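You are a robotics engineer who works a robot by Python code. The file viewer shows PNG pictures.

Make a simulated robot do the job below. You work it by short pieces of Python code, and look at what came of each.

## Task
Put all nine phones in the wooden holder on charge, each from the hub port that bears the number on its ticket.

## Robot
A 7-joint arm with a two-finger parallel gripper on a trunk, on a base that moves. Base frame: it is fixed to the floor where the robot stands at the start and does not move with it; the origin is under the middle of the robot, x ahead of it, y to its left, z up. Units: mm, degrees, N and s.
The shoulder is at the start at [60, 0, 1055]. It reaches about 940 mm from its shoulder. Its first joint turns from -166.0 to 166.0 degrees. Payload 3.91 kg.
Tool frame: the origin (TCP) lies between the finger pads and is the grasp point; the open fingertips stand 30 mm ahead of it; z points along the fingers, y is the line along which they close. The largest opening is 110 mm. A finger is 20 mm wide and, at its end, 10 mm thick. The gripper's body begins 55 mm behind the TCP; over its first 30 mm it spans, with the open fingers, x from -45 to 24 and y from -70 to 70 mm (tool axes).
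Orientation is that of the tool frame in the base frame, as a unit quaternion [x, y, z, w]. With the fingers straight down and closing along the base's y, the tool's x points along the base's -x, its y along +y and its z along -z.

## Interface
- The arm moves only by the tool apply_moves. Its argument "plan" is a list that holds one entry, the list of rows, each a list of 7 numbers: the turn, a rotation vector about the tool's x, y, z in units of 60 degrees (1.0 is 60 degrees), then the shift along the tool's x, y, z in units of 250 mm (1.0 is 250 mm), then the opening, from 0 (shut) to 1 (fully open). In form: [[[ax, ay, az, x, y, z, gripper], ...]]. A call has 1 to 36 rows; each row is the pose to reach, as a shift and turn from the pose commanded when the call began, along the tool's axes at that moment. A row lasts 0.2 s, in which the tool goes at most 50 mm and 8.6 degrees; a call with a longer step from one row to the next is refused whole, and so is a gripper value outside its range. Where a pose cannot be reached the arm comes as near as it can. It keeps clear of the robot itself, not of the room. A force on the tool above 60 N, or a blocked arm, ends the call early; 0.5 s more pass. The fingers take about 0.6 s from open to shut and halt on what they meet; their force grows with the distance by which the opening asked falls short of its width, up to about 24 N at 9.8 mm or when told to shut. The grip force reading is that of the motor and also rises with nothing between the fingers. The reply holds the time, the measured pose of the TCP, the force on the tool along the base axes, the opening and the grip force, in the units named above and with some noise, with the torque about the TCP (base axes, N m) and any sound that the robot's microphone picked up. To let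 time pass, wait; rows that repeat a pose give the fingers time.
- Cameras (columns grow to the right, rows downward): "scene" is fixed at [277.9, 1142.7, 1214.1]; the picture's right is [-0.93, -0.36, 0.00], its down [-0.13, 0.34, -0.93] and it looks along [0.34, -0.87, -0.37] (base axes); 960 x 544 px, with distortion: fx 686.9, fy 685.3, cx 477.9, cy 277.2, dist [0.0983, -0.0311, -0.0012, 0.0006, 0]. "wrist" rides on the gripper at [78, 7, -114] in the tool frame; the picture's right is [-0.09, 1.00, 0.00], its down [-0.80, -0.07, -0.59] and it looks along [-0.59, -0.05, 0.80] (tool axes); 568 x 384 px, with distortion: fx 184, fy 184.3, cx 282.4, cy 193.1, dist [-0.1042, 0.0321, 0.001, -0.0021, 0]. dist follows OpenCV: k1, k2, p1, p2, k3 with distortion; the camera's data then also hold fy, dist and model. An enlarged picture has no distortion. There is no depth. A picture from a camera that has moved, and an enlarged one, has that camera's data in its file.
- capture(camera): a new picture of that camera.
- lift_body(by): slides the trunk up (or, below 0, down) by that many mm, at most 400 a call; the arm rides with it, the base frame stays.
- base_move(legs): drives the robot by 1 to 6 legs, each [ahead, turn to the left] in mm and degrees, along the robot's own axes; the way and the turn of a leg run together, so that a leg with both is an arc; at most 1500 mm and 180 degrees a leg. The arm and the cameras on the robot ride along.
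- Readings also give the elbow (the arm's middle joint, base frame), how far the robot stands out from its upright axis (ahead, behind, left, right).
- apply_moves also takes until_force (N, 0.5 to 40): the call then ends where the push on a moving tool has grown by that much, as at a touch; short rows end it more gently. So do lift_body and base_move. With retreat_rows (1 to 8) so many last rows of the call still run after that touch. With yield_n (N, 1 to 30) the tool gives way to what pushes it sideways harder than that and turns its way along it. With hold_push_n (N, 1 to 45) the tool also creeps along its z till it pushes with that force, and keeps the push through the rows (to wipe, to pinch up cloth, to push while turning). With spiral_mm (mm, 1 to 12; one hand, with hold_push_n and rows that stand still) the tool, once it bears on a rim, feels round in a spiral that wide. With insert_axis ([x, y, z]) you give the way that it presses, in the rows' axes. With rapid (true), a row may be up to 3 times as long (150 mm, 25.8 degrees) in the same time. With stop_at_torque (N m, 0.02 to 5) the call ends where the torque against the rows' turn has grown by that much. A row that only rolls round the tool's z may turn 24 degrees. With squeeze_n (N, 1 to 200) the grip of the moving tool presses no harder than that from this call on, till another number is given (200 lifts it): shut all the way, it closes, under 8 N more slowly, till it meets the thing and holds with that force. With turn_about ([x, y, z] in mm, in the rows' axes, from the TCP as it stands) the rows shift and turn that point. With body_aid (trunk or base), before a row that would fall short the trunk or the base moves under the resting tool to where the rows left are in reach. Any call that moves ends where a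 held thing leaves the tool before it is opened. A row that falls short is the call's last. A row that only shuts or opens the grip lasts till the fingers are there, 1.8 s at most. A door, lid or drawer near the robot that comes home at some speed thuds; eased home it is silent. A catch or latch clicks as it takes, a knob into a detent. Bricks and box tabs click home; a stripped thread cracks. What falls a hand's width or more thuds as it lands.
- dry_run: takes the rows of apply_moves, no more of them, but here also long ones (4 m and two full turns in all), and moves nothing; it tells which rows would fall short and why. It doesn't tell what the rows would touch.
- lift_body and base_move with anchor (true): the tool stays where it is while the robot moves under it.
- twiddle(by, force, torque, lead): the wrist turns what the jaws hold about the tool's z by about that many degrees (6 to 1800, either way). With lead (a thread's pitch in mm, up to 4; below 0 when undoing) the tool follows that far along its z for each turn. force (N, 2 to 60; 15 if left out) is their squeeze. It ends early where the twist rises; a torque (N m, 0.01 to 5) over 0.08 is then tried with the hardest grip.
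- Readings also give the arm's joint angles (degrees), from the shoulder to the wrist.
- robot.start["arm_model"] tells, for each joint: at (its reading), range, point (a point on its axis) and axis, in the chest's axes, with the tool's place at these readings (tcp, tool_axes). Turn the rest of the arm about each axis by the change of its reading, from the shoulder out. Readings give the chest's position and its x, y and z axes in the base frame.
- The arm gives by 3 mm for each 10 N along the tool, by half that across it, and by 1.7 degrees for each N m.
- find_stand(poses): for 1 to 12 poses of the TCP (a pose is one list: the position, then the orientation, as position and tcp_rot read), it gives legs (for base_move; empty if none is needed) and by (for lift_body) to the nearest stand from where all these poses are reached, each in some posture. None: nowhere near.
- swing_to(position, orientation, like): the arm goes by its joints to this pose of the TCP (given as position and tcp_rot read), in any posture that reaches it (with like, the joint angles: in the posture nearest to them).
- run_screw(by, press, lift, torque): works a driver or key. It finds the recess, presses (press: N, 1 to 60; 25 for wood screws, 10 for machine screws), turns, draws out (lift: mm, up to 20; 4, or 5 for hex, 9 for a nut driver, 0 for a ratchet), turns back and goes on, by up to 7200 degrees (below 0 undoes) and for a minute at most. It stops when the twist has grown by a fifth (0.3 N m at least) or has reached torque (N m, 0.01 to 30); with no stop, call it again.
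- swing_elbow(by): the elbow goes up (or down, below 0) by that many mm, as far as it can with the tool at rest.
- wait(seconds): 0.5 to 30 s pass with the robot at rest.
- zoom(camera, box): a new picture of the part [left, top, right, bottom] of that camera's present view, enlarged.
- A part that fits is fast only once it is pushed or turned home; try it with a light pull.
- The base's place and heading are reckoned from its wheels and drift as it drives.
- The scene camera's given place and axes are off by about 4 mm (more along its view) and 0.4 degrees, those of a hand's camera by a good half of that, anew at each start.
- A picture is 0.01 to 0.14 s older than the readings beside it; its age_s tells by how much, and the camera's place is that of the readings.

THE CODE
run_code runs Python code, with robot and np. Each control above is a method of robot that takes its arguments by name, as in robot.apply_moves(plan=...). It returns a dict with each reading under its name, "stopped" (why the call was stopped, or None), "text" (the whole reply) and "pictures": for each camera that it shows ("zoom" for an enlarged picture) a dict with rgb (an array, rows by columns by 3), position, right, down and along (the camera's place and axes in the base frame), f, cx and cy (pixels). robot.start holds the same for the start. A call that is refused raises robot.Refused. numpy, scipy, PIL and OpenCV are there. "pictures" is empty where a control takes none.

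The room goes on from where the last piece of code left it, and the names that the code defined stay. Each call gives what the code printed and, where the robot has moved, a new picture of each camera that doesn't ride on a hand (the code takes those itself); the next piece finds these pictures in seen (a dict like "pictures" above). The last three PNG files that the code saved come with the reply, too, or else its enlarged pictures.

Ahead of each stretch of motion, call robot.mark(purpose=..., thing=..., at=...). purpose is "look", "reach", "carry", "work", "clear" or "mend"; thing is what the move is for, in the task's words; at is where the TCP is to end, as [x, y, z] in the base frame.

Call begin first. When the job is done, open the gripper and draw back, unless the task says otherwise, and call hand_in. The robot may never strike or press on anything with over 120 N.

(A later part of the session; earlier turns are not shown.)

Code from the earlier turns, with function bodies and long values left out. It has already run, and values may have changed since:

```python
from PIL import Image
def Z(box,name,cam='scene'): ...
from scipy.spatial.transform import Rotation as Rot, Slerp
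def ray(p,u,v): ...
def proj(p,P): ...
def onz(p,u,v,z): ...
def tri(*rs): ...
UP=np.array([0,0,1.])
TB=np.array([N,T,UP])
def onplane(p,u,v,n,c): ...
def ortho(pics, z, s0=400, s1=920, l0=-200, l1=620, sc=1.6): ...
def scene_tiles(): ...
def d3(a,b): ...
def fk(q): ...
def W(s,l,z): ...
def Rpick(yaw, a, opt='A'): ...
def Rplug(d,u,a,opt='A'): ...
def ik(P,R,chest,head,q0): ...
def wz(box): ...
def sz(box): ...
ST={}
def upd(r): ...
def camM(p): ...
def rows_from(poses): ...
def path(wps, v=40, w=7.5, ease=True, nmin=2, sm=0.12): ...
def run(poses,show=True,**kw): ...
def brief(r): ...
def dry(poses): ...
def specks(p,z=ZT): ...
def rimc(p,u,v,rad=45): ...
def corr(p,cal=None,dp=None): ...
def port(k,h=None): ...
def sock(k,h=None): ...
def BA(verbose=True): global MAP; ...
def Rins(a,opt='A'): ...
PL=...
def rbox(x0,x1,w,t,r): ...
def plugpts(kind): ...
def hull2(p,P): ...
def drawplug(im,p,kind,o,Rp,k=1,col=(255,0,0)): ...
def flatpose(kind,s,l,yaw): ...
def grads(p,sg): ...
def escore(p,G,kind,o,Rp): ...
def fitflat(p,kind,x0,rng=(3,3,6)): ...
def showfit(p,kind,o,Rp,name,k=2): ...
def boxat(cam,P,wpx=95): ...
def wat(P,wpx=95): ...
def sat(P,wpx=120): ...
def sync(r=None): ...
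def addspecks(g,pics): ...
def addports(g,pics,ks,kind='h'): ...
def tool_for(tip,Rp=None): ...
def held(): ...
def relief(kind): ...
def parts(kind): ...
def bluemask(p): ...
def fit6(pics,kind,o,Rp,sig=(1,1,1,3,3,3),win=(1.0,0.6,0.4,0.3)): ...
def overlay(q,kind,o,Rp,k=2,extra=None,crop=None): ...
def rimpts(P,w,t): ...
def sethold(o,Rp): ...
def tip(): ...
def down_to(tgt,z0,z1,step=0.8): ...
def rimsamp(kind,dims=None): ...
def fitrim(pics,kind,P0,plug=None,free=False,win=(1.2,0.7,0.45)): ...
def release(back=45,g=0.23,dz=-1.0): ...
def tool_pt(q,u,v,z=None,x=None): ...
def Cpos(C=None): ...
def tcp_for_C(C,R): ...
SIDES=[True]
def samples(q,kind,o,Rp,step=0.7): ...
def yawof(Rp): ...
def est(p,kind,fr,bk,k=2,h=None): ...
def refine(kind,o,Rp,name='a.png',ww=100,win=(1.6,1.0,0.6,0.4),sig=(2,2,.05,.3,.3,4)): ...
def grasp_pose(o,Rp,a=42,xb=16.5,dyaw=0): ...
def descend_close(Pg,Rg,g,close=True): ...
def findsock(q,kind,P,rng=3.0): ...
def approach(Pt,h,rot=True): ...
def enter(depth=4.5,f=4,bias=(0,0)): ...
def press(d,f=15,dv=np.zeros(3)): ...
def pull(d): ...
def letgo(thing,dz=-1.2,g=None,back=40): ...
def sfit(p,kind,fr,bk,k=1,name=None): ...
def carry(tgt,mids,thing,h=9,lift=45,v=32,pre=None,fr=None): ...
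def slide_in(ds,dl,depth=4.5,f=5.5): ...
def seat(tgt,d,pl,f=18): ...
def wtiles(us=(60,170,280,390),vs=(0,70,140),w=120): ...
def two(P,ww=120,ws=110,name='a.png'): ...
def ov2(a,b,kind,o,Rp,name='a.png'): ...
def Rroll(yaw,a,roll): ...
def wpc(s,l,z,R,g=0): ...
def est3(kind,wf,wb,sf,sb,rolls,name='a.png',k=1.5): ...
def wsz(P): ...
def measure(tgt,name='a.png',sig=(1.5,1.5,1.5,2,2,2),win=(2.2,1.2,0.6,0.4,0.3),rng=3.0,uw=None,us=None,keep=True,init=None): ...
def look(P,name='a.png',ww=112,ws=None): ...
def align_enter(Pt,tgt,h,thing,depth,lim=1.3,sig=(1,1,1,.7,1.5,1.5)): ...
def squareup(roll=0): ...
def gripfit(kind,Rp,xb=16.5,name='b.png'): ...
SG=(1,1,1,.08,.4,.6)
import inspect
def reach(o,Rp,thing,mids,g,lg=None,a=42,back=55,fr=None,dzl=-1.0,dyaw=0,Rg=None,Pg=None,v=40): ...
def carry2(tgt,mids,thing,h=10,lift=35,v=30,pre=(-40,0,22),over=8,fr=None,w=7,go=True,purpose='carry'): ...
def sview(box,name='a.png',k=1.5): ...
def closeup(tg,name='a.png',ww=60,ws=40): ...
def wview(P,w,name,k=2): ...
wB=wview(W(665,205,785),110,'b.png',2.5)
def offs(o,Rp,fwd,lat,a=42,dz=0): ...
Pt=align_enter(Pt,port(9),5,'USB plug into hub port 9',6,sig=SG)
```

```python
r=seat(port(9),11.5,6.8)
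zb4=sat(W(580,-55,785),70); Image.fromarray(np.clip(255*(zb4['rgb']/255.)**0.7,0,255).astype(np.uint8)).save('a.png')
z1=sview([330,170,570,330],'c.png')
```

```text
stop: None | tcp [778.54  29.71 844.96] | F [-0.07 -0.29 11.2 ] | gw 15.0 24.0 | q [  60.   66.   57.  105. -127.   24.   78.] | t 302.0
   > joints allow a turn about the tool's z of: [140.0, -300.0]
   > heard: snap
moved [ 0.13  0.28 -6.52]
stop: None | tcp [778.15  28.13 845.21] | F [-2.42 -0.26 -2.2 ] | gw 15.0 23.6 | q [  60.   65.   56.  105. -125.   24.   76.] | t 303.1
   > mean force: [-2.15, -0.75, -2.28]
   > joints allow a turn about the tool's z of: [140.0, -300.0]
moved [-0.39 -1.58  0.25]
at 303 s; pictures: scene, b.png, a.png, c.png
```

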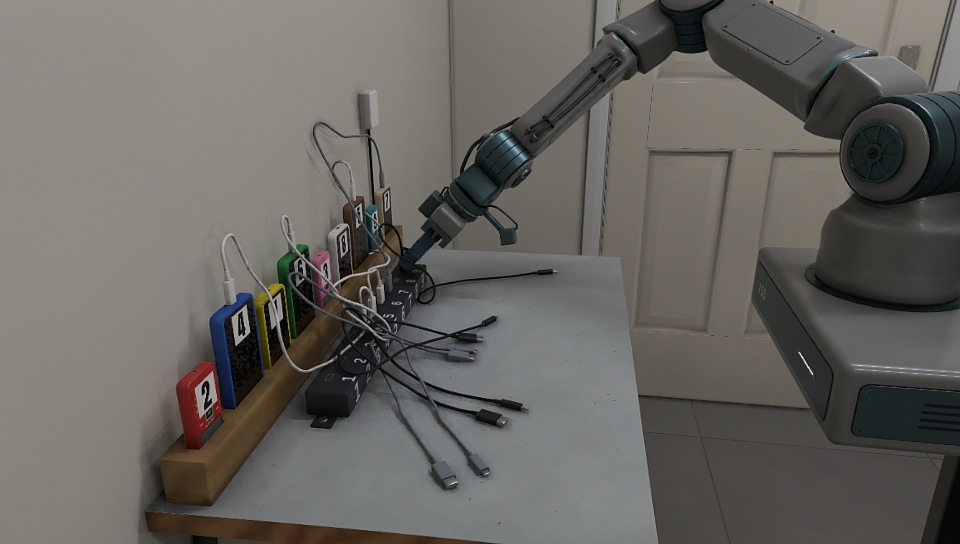

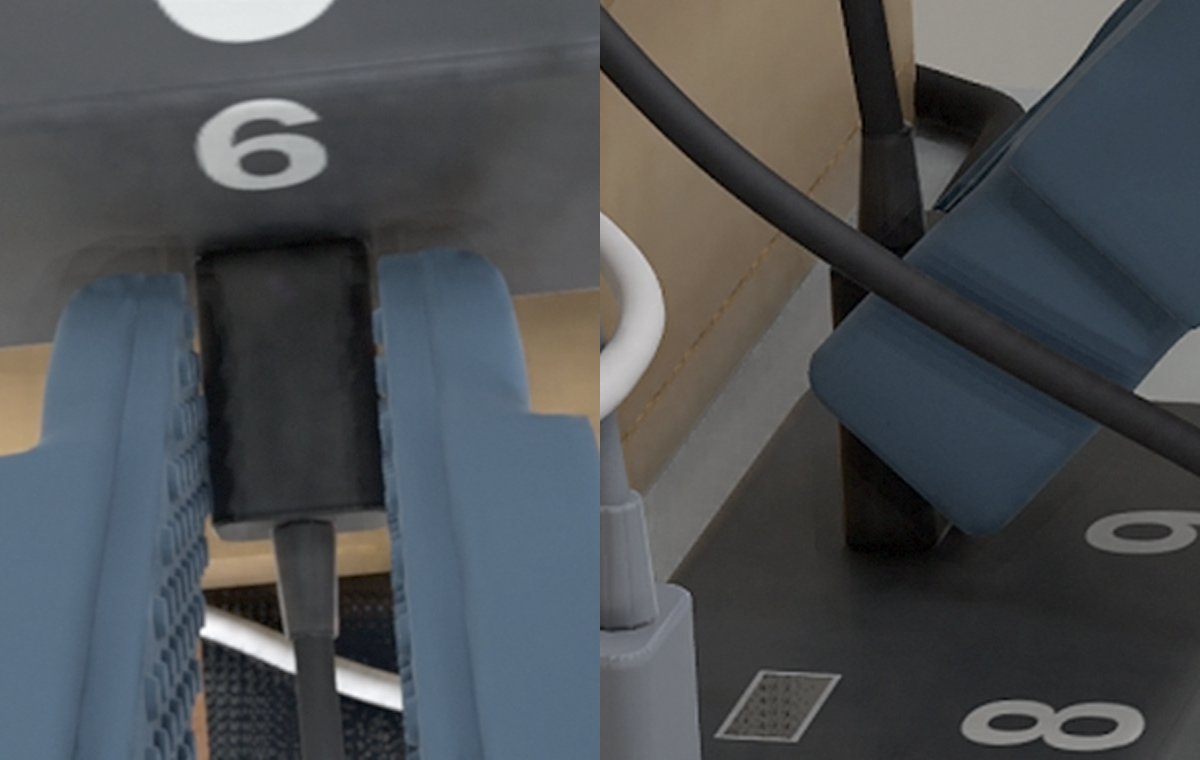

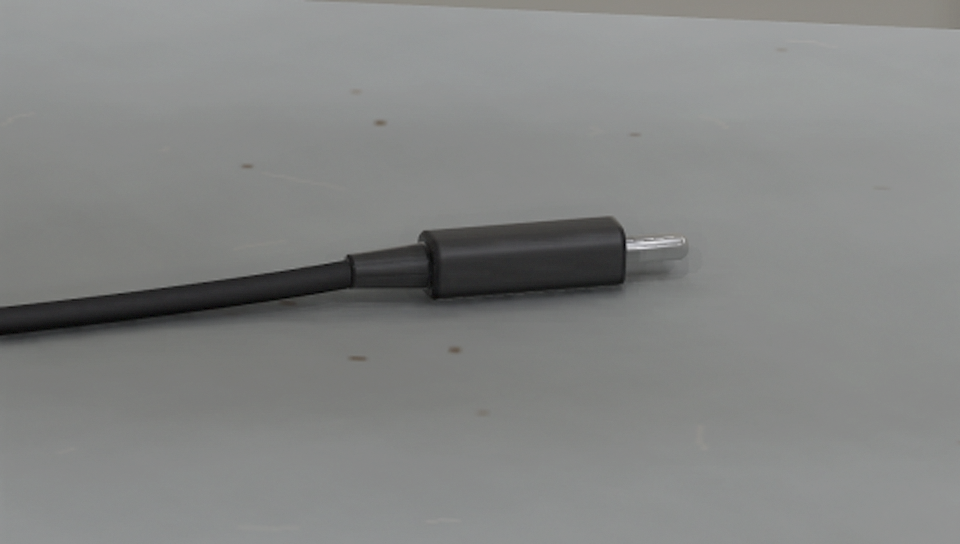

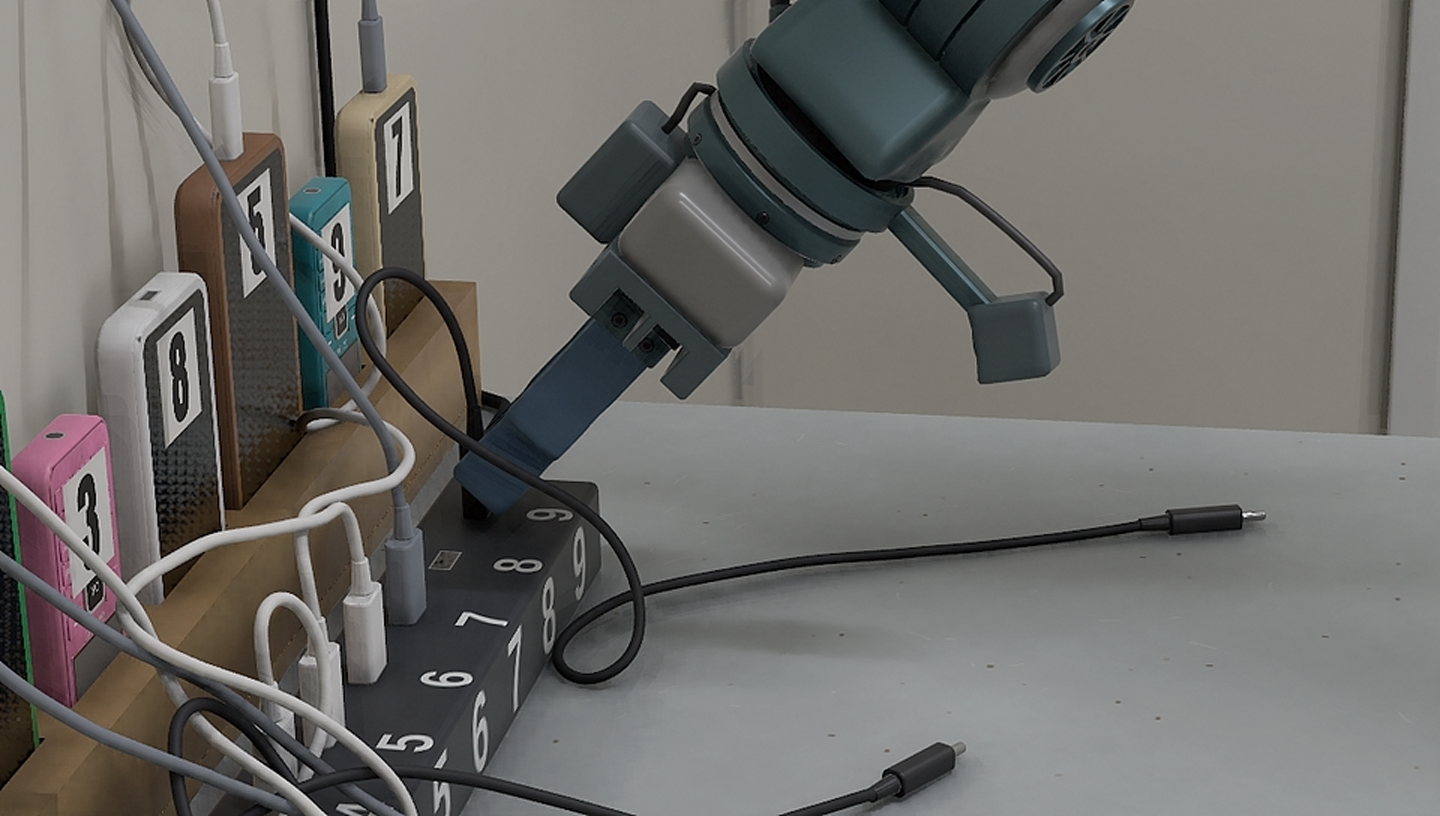

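```python
o,Rp=sfit(zb4,'B',(618,222),(425,236),name='c.png')
r=reach(o,Rp,'barrel plug of the right black cable',[W(680,0,935),W(620,-35,910)],.19,lg='USB plug in hub port 9',fr=[.3,.75],back=50,dzl=-.8)
if r: o,Rp=refine('B',o,Rp,win=(2.5,1.6,1,.6,.4),sig=(2,2,.02,.2,.05,4))
```

```text
B [563.91 -67.14 784.05] -157.4 [ -0.21   0.48  -0.   -12.95   0.96   4.39] [129]
17 every row is in reach
stop: None | tcp [596.84 -54.54 826.89] | F [ 0.95 -0.32  0.  ] | gw 21.0 0.1 | q [ 43.  68.  40.  80. -58.  98.  -8.] | t 307.9
   > joints allow a turn about the tool's z of: [260.0, -170.0]
plug [563.88 -67.09 784.06] -162.2 corr [ 0.01 -0.06 -0.    0.04 -0.   -4.92] [74]
at 308 s; pictures: scene, c.png, a.png
```

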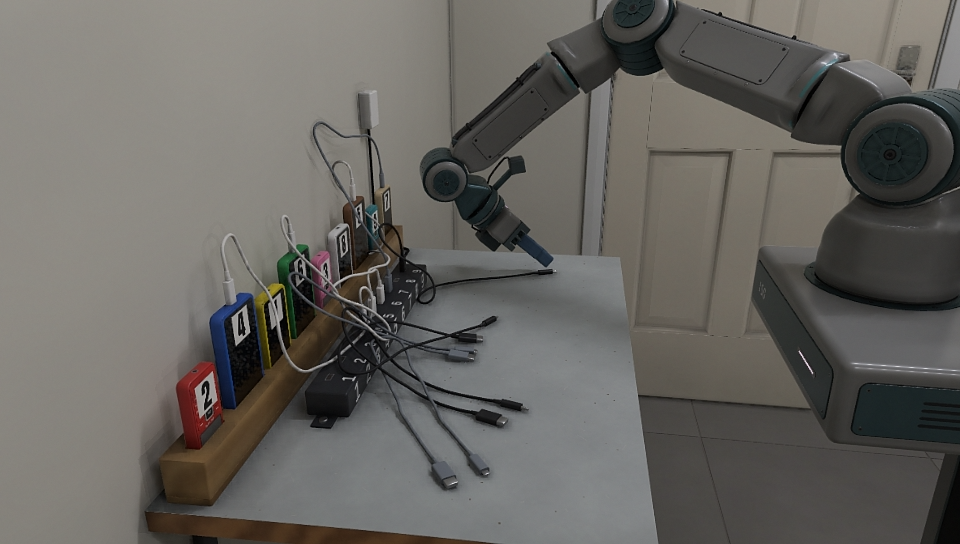

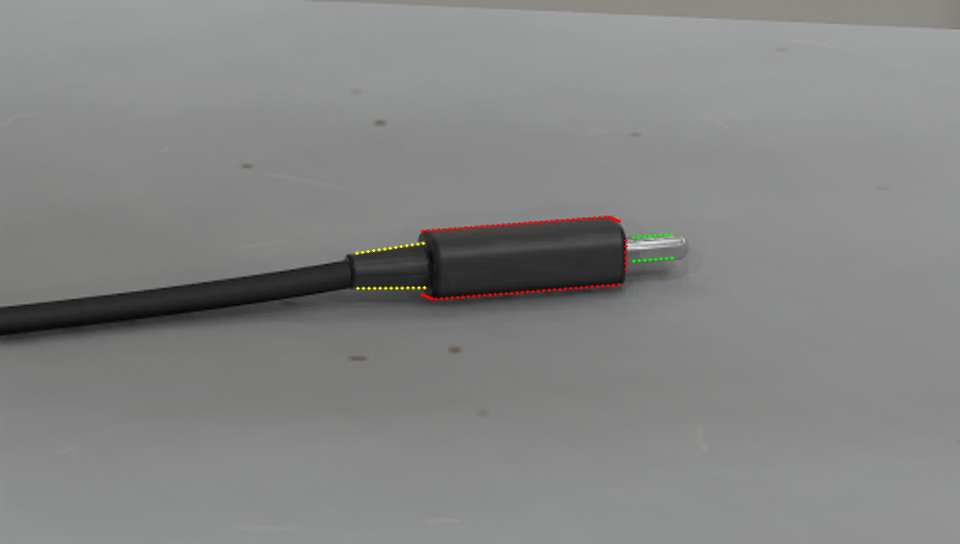

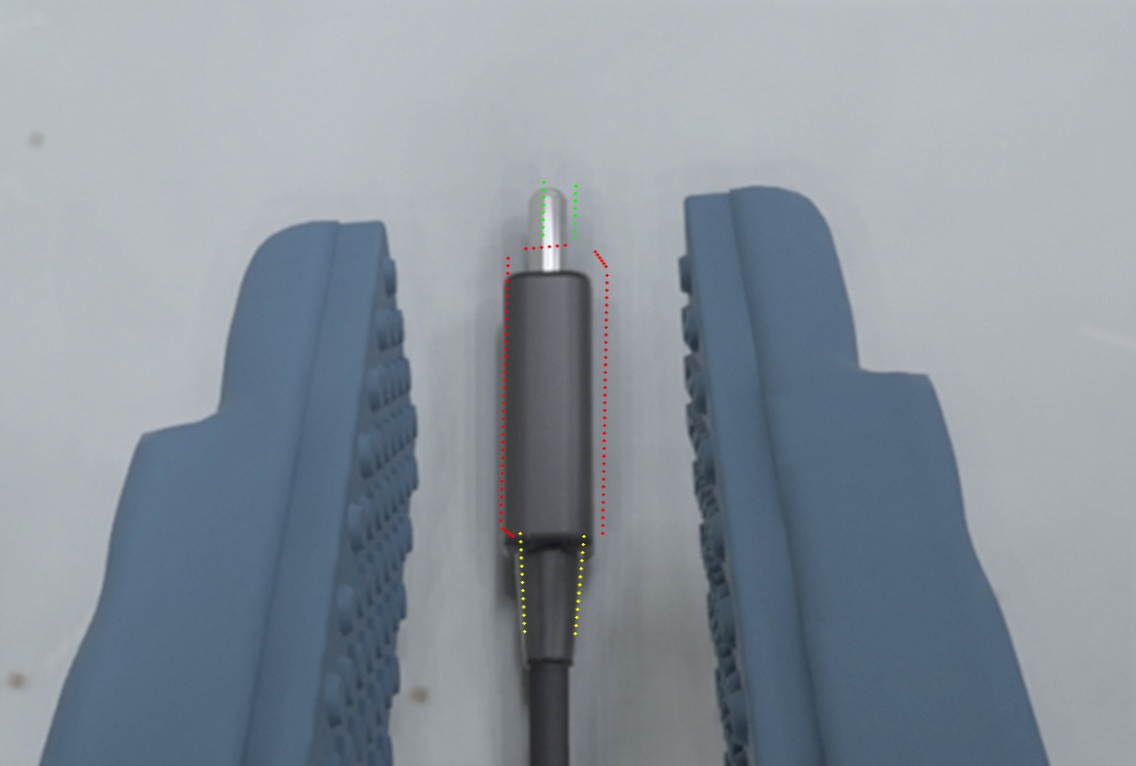

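```python
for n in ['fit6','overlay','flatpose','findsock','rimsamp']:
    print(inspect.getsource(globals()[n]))
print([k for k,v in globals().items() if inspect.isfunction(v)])
o,Rp=est(ST['pz'],'B',(548,273),(549,537))
o,Rp=refine('B',o,Rp,win=(1.2,.8,.5,.4),sig=(2,2,.02,.2,.05,4))
```

```text
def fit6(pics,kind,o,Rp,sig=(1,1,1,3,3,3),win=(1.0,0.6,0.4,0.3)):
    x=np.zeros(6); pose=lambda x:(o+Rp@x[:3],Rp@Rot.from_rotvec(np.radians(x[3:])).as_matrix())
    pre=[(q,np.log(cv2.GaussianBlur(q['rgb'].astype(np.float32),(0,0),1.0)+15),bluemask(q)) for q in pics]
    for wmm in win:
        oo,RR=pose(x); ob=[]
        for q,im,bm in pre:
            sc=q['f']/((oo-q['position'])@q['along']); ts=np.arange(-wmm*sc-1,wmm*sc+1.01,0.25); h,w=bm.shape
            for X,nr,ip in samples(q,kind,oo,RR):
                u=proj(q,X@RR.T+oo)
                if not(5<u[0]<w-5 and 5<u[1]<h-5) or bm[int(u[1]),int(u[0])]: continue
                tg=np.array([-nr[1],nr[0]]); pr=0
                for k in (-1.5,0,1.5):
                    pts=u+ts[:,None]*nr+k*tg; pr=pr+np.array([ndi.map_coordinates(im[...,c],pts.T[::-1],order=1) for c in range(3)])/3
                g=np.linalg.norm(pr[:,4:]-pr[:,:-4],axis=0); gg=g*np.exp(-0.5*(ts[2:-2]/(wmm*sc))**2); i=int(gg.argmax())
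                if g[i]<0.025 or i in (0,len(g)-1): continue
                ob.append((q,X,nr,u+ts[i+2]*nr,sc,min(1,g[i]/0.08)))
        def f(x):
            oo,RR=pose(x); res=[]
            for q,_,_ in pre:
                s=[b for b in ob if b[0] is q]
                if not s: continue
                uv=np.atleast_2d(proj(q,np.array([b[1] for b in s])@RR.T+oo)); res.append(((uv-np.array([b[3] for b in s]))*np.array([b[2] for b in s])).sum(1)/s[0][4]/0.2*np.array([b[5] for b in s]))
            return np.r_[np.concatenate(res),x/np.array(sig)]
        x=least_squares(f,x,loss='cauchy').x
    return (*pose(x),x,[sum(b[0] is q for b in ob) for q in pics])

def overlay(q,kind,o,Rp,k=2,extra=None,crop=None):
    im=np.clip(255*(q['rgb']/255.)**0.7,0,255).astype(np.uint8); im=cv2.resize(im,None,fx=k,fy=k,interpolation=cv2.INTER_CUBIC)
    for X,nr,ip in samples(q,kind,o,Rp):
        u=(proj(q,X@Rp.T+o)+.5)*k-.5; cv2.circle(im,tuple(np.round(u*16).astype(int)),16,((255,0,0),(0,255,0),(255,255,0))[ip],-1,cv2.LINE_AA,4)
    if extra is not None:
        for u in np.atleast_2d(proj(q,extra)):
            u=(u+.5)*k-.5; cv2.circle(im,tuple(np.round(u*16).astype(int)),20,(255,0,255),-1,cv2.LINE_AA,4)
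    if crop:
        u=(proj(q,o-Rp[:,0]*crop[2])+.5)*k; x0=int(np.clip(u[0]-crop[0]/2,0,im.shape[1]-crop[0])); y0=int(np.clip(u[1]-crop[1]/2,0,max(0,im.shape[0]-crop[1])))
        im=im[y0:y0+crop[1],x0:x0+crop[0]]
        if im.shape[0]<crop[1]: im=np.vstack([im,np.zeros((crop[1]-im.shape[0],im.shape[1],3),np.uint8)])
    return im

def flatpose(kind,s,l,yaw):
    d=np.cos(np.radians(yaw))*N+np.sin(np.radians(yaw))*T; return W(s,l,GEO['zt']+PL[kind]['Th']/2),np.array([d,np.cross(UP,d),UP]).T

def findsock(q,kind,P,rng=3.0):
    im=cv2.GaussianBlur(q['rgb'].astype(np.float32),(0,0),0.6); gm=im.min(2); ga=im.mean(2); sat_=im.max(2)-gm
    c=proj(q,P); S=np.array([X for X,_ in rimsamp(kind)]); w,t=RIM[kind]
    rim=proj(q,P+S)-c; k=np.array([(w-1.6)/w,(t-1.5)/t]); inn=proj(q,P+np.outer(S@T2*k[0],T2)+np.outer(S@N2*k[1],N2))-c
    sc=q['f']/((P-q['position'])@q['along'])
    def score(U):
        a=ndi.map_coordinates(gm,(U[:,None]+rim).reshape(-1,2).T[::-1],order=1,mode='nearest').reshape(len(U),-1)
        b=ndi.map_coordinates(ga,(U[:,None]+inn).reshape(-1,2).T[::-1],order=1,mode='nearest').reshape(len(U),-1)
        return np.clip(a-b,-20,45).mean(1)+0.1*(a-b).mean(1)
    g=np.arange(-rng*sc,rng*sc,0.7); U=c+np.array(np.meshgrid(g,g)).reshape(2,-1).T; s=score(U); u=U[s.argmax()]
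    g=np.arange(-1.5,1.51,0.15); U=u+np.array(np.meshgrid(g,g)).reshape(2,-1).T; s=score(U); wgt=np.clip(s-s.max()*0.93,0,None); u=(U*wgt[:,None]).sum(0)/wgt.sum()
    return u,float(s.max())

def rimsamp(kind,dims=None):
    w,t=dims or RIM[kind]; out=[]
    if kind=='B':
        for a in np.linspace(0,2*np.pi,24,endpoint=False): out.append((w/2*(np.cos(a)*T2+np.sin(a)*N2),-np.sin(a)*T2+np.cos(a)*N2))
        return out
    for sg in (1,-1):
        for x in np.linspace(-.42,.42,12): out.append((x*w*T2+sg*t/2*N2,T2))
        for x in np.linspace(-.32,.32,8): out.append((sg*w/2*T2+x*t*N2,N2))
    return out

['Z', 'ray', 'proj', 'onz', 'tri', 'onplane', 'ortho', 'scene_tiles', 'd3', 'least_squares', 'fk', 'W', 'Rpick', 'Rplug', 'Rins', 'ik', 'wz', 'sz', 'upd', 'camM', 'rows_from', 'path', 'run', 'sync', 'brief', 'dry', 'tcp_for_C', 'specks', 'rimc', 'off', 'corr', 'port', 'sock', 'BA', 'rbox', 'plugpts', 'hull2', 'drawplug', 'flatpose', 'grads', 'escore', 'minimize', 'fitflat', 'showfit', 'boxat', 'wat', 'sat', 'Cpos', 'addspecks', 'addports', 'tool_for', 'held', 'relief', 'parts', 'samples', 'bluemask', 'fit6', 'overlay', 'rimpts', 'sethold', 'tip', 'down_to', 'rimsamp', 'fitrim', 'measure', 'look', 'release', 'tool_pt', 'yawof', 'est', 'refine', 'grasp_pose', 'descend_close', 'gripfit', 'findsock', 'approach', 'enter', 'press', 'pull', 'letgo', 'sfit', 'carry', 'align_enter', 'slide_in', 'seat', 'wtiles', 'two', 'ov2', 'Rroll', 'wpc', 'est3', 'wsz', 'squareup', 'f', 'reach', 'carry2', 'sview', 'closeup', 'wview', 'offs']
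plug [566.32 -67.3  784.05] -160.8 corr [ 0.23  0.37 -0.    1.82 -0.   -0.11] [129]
at 308 s; pictures: a.png
```

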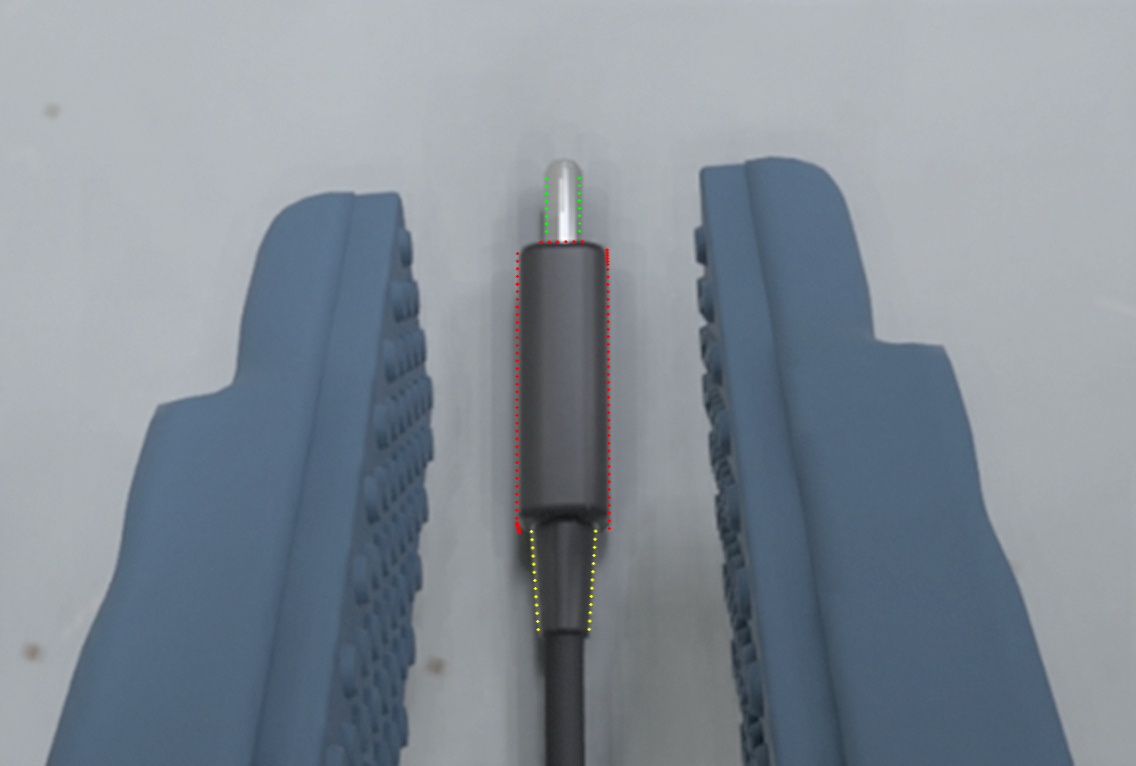

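```python
PL['B'].update(mw=3.45,mt=3.45,Wd=7.9,Th=7.9)
Pg,Rg=grasp_pose(o,Rp); ok=descend_close(Pg,Rg,.18)
if ok:
    gripfit('B',Rp)
    ps=carry2(sock(9),[W(610,-150,880),W(700,-160,935),W(775,-85,962)],'x',go=False,fr=[.25,.65,.95],h=10,lift=35,pre=(-35,-8,18),v=36)
```

```text
stop: stopped in row 8: the force on the tool changed by as much as was asked; the commanded pose now lies on the row's line, as far along as the tool got | tcp [594.83 -56.84 807.52] | F [-0.43 -0.1   0.1 ] | gw 20.8 0.0 | q [ 43.  71.  40.  78. -58.  98.  -6.] | t 310.4
   > joints allow a turn about the tool's z of: [250.0, -170.0]
   > stopped in row 8: the force on the tool changed by as much as was asked; the commanded pose now lies on the row's line, as far along as the tool got
C [579.91 -61.29 779.98]
stop: None | tcp [594.87 -56.82 807.53] | F [-0.37  0.6   0.6 ] | gw 6.9 23.4 | q [ 43.  71.  40.  78. -58.  98.  -6.] | t 311.1
   > mean force: [-0.21, 0.08, 0.3]
   > joints allow a turn about the tool's z of: [250.0, -170.0]
grip corr [-0.7   0.28 -0.    0.   -0.   -0.69] [42]
[ 3.89  0.5  38.74]
19 every row is in reach
tcp [595. -57. 822.] tip [558. -69. 799.] z [-0.7  -0.25 -0.67] dir [-0.95 -0.32  0.  ] cam [623. -39. 956.]
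tcp [597. -69. 841.] tip [561. -81. 816.] z [-0.67 -0.24 -0.71] dir [-0.95 -0.31 -0.05] cam [618. -53. 977.]
tcp [601. -92. 857.] tip [ 567. -103.  828.] z [-0.6  -0.21 -0.77] dir [-0.94 -0.3  -0.15] cam [609. -78. 994.]
tcp [ 605. -120.  868.] tip [ 575. -129.  835.] z [-0.51 -0.19 -0.84] dir [-0.93 -0.28 -0.26] cam [ 598. -108. 1005.]
tcp [ 613. -141.  879.] tip [ 586. -150.  843.] z [-0.41 -0.16 -0.9 ] dir [-0.89 -0.25 -0.37] cam [ 590. -132. 1015.]
tcp [ 625. -151.  889.] tip [ 603. -159.  850.] z [-0.31 -0.14 -0.94] dir [-0.85 -0.23 -0.48] cam [ 587. -144. 1022.]
tcp [ 642. -154.  900.] tip [ 624. -160.  858.] z [-0.2  -0.11 -0.97] dir [-0.79 -0.2  -0.58] cam [ 589. -148. 1027.]
tcp [ 659. -155.  910.] tip [ 646. -161.  866.] z [-0.09 -0.09 -0.99] dir [-0.72 -0.17 -0.67] cam [ 591. -151. 1030.]
tcp [ 676. -157.  920.] tip [ 668. -161.  875.] z [ 0.03 -0.07 -1.  ] dir [-0.64 -0.15 -0.75] cam [ 594. -154. 1032.]
tcp [ 693. -157.  930.] tip [ 690. -160.  885.] z [ 0.14 -0.06 -0.99] dir [-0.55 -0.12 -0.82] cam [ 599. -154. 1032.]
tcp [ 711. -148.  938.] tip [ 713. -150.  893.] z [ 0.25 -0.04 -0.97] dir [-0.46 -0.09 -0.88] cam [ 606. -145. 1029.]
tcp [ 729. -131.  945.] tip [ 737. -132.  900.] z [ 0.36 -0.03 -0.93] dir [-0.35 -0.07 -0.93] cam [ 615. -127. 1023.]
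tcp [ 748. -112.  952.] tip [ 760. -113.  908.] z [ 0.47 -0.02 -0.88] dir [-0.24 -0.05 -0.97] cam [ 625. -108. 1016.]
tcp [767. -93. 958.] tip [784. -93. 916.] z [ 0.56 -0.01 -0.83] dir [-0.14 -0.02 -0.99] cam [ 638.  -87. 1009.]
tcp [788. -70. 962.] tip [808. -70. 922.] z [ 0.63 -0.01 -0.78] dir [-0.06 -0.01 -1.  ] cam [ 655.  -63. 1002.]
tcp [813. -49. 961.] tip [835. -49. 921.] z [ 0.66 -0.01 -0.75] dir [-0.02 -0.   -1.  ] cam [679. -41. 995.]
tcp [836. -37. 955.] tip [859. -36. 915.] z [ 0.67 -0.01 -0.74] dir [-0. -0. -1.] cam [702. -29. 987.]
tcp [843. -35. 949.] tip [866. -35. 910.] z [ 0.67 -0.01 -0.74] dir [ 0. -0. -1.] cam [709. -27. 981.]
tcp [847. -34. 946.] tip [870. -34. 907.] z [ 0.67 -0.01 -0.74] dir [-0. -0. -1.] cam [712. -26. 979.]
at 311 s; pictures: scene, b.png
```

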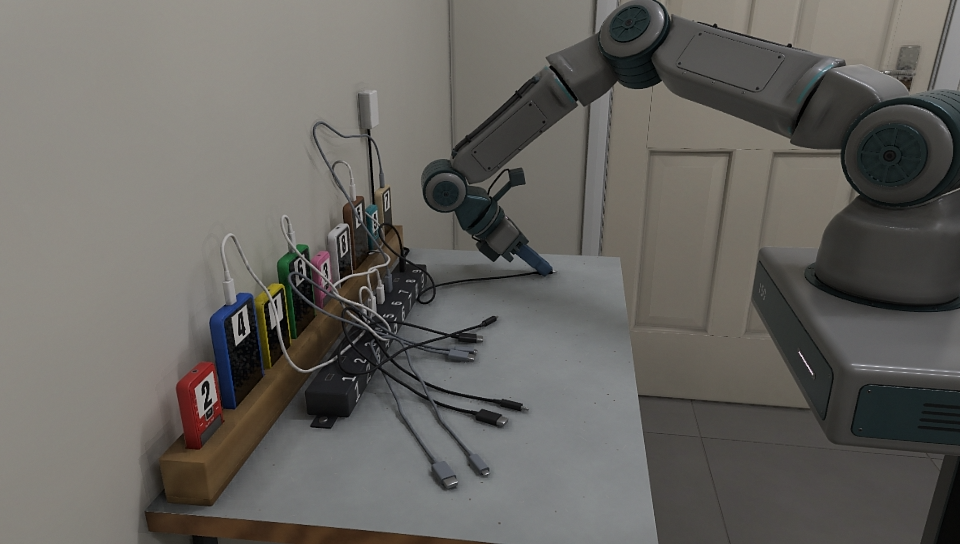

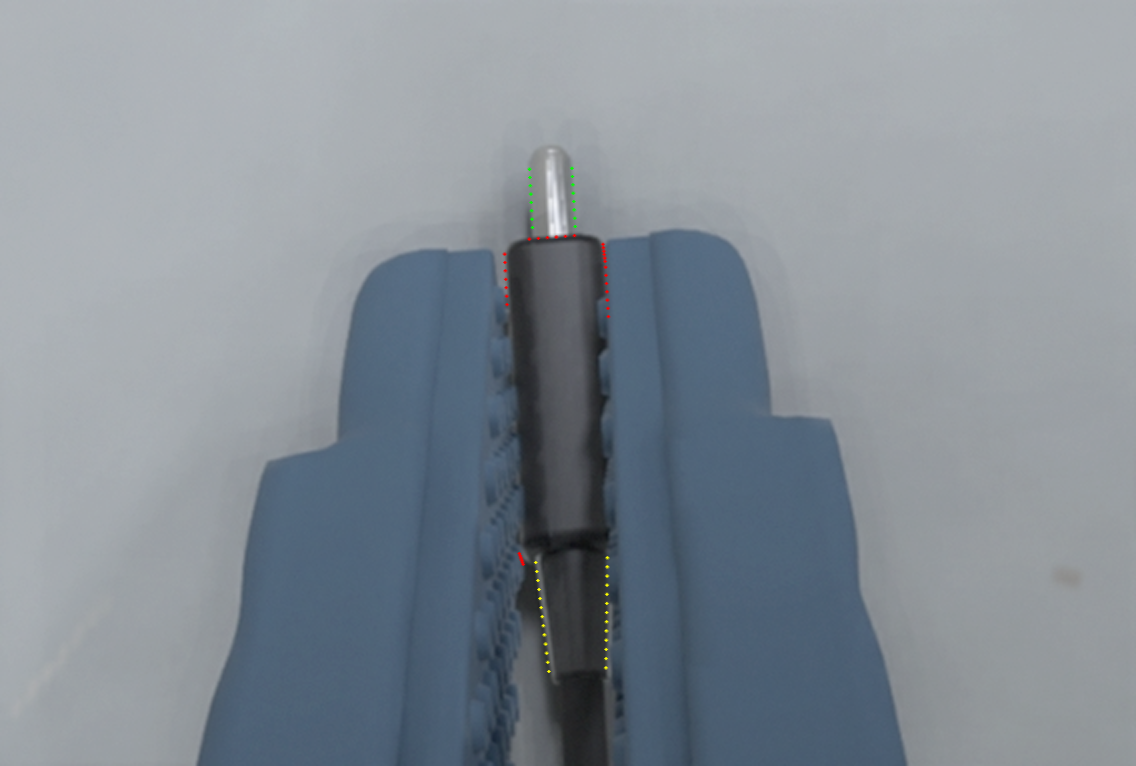

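```python
r=carry2(sock(9),[W(610,-150,880),W(700,-160,935),W(775,-85,962)],'barrel plug to phone 9',fr=[.25,.65,.95],h=12,lift=35,pre=(-35,-8,18),v=36)
if r: Pt=measure(sock(9),sig=(1.5,1.5,1.5,.08,1.5,1))
```

```text
19 every row is in reach
stop: None | tcp [845.13 -34.91 946.73] | F [-0.7  -0.35 -0.5 ] | gw 6.8 24.3 | q [ 54.  57.  52.  85. -64.  21.  20.] | t 315.4
   > joints allow a turn about the tool's z of: [250.0, -200.0]
err [-1.43 -0.69 -1.61]
fit [-0.2  -0.2   0.92 -0.01 -0.46  0.61] [45, 83] | sock [869.62 -34.25 897.02] shift [-0.02 -0.12  0.03] cam [ 0.59 -0.15  1.11] scores 29 17
tip-socket [-1.81 -0.36 11.67] ang [-0.33  0.47  0.11]
at 315 s; pictures: scene, a.png
```

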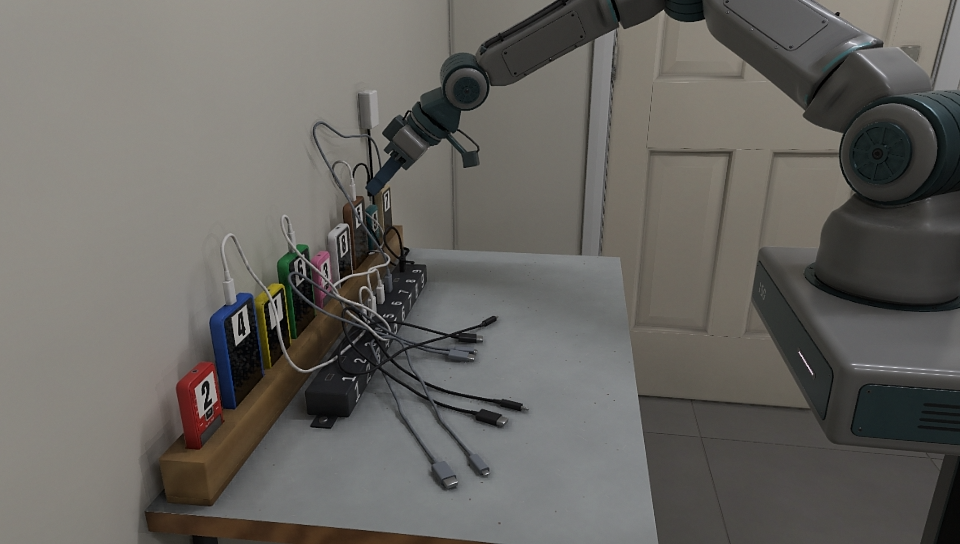

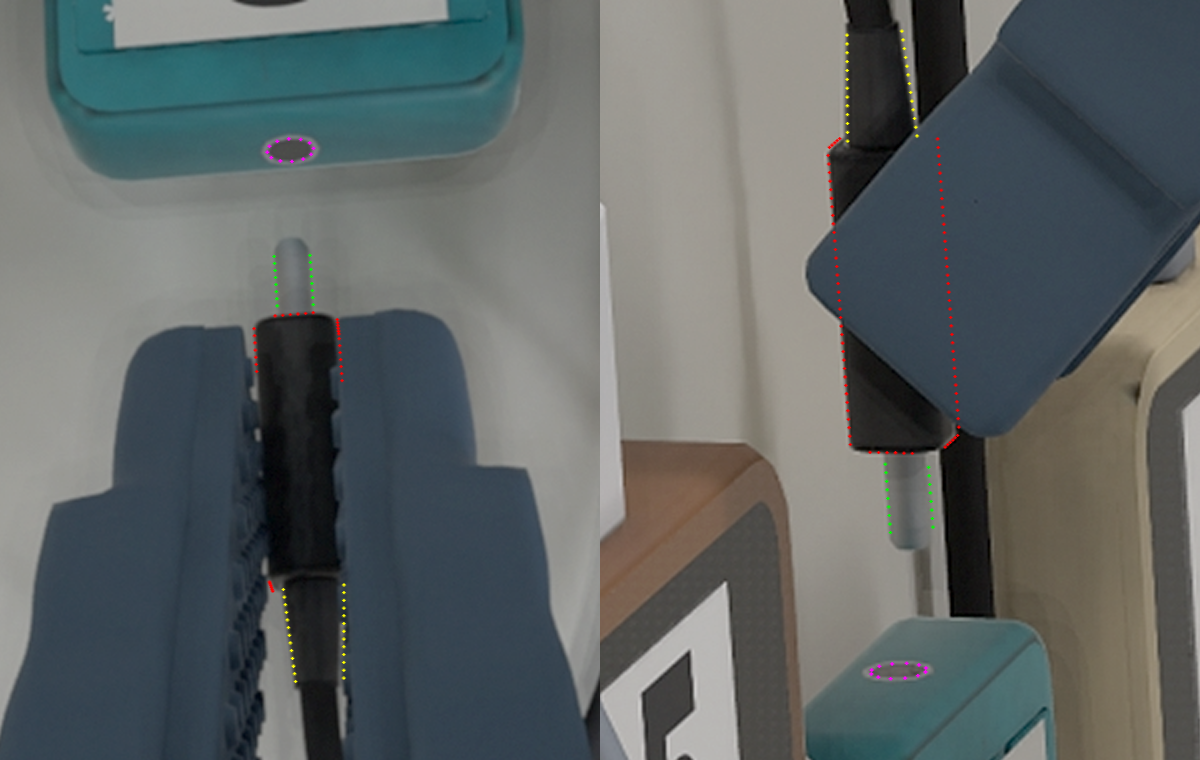

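```python
PL['B']['ml']=8.9
Pt=align_enter(Pt,sock(9),4.5,'barrel plug into phone 9',7,sig=SG)
```

```text
stop: None | tcp [847.28 -34.22 943.23] | F [-0.3   0.48 -0.2 ] | gw 6.8 24.2 | q [ 53.  57.  50.  85. -65.  20.  22.] | t 316.2
   > joints allow a turn about the tool's z of: [250.0, -200.0]
fit [ 0.25  0.04 -0.83 -0.01  0.03 -0.02] [46, 85] | sock [869.53 -34.19 897.  ] shift [-0.11 -0.06  0.01] cam [-0.29  0.08 -0.58] scores 25 17
tip-socket [0.73 0.31 5.51] ang [-0.22 -0.04 -0.38]
stop: stopped in row 11: the force on the tool changed by as much as was asked; the commanded pose now lies on the row's line, as far along as the tool got | tcp [847.96 -36.05 932.95] | F [0.05 0.19 1.2 ] | gw 6.8 23.8 | q [ 53.  57.  49.  85. -65.  18.  22.] | t 318.9
   > joints allow a turn about the tool's z of: [250.0, -200.0]
   > stopped in row 11: the force on the tool changed by as much as was asked; the commanded pose now lies on the row's line, as far along as the tool got
moved [  0.68  -1.83 -10.28] h was 5.514728431835351
at 319 s; pictures: scene, a.png, b.png
```

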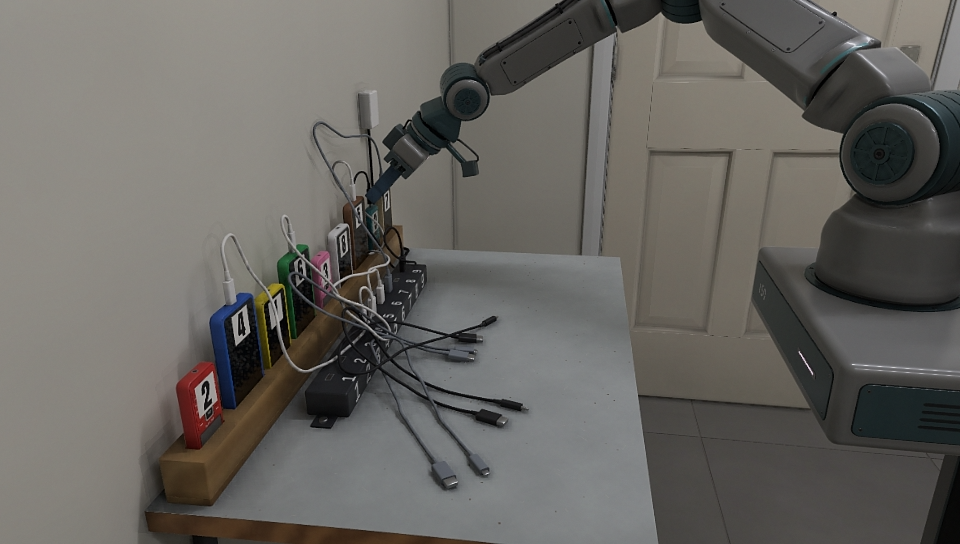

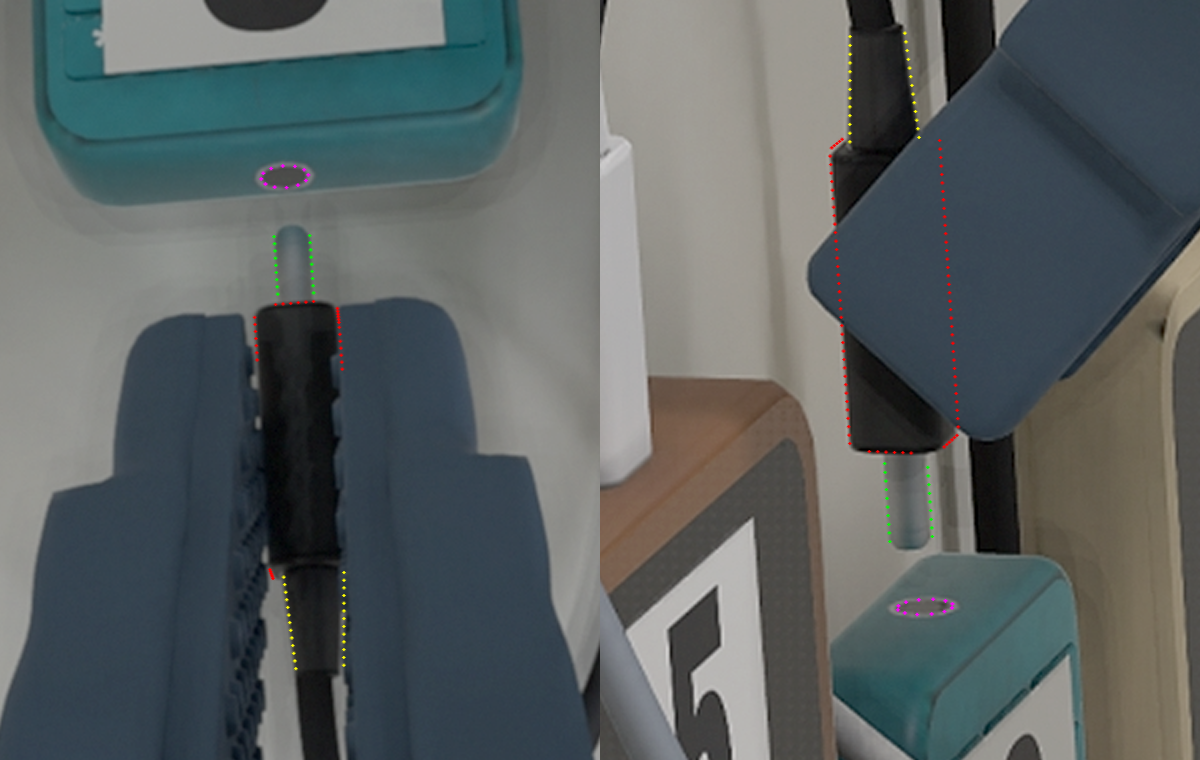

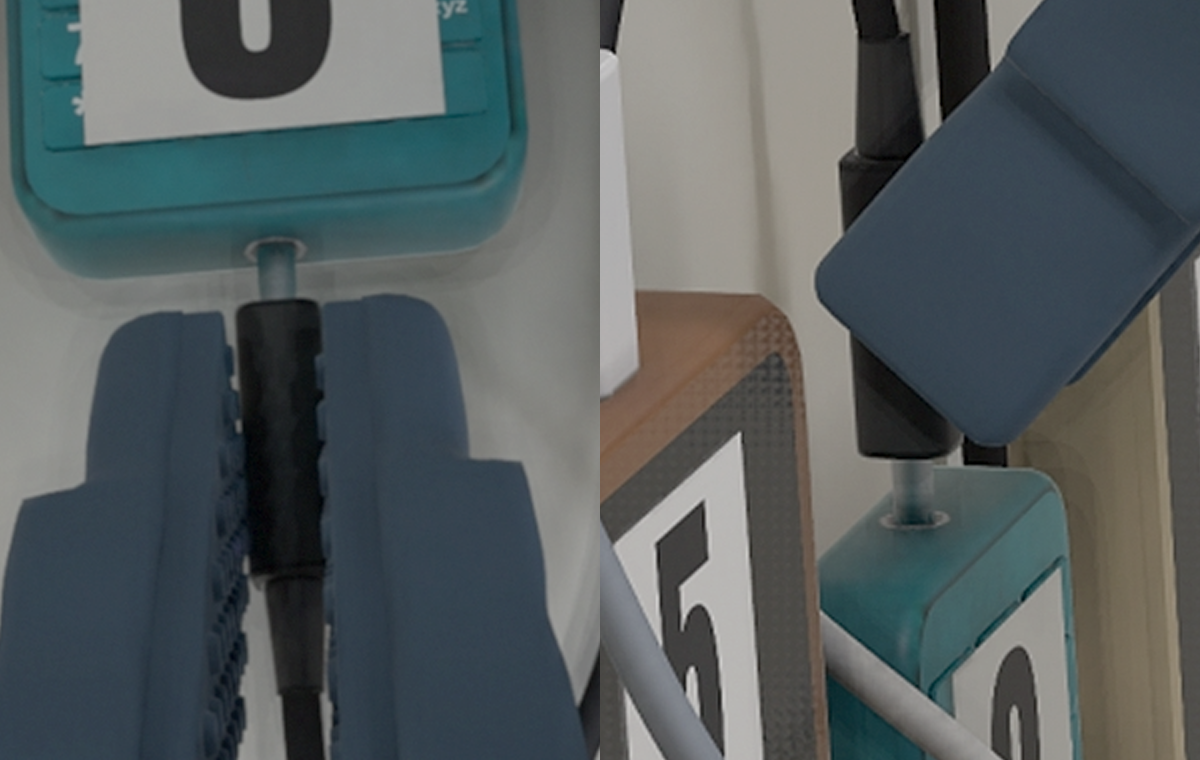

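```python
r=seat(sock(9),11,6.0,16)
z1=sview([320,160,520,340],'c.png',k=1.4)
```

```text
stop: None | tcp [845.81 -36.45 926.76] | F [0.18 0.78 7.3 ] | gw 6.8 23.7 | q [ 52.  57.  48.  85. -66.  17.  24.] | t 321.3
   > joints allow a turn about the tool's z of: [260.0, -200.0]
   > heard: snap
moved [-2.15 -0.4  -6.18]
stop: None | tcp [846.65 -34.43 928.  ] | F [ 0.55 -0.74 -0.6 ] | gw 6.8 23.5 | q [ 52.  57.  48.  85. -65.  18.  23.] | t 322.4
   > mean force: [-0.05, -0.15, -0.53]
   > joints allow a turn about the tool's z of: [260.0, -200.0]
moved [0.84 2.03 1.24]
at 322 s; pictures: scene, b.png, c.png
```

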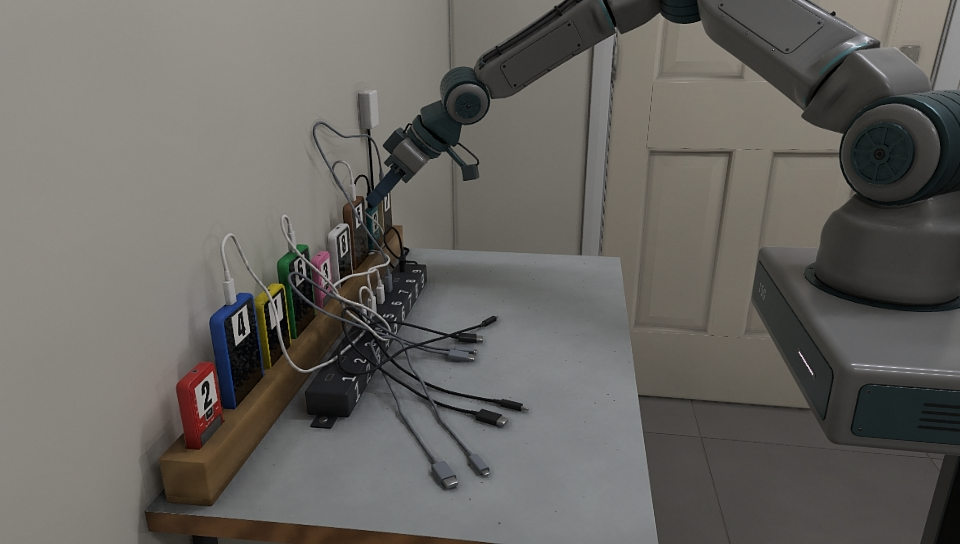

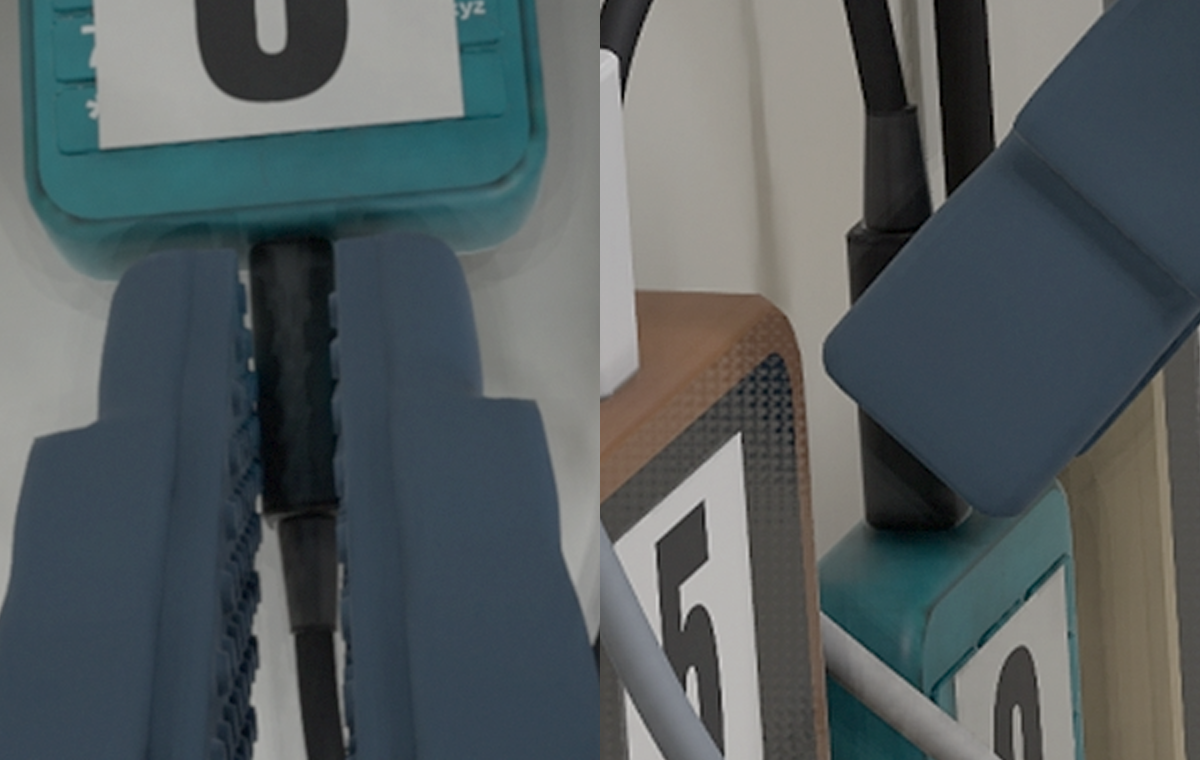

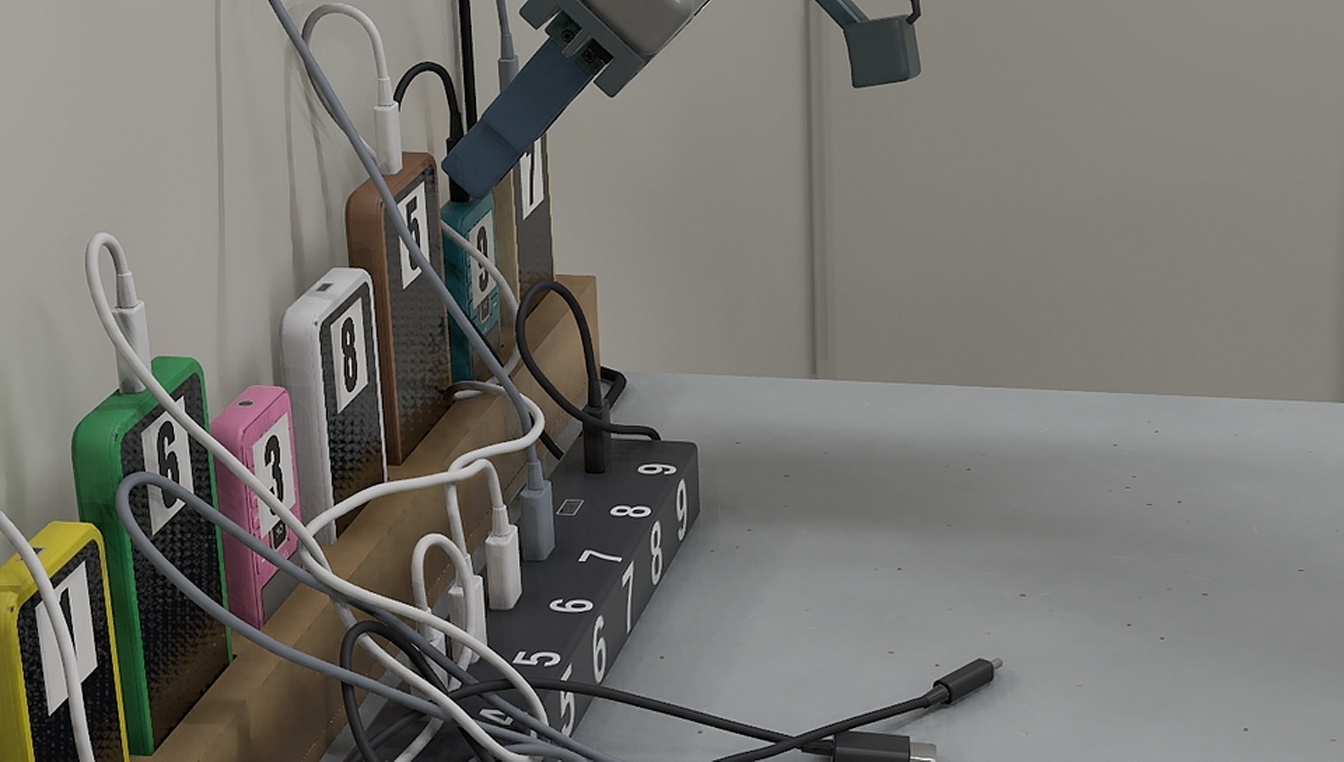

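```python
zb5=sat(W(668,200,787),80)
o,Rp=est(wB,'A',(682,460),(757,692),k=2.5,h=16); o=o+4*UP; Rp=Rp@Rot.from_euler('x',90,degrees=True).as_matrix()
SIDES[0]=True; o,Rp,x6,n=fit6([corr(wB),corr(zb5)],'A',o,Rp,(2,2,2,10,4,4),(2,1.2,.8,.5)); print(TB@o,yawof(Rp),np.round(TB@Rp,2),x6,n)
Image.fromarray(np.hstack([overlay(corr(wB),'A',o,Rp,2,None,(700,760,12)),overlay(corr(zb5),'A',o,Rp,1.5,None,(900,760,12))])).save('a.png')
oB2a,RB2a=o,Rp
```

```text
[661.54 201.74 784.62] -167.67973955789552 [[-0.97 -0.14 -0.22]
 [-0.21 -0.07  0.98]
 [-0.15  0.99  0.04]] [-1.08 -3.43 -1.25 -2.22  2.6  -8.82] [165, 97]
at 322 s; pictures: a.png
```

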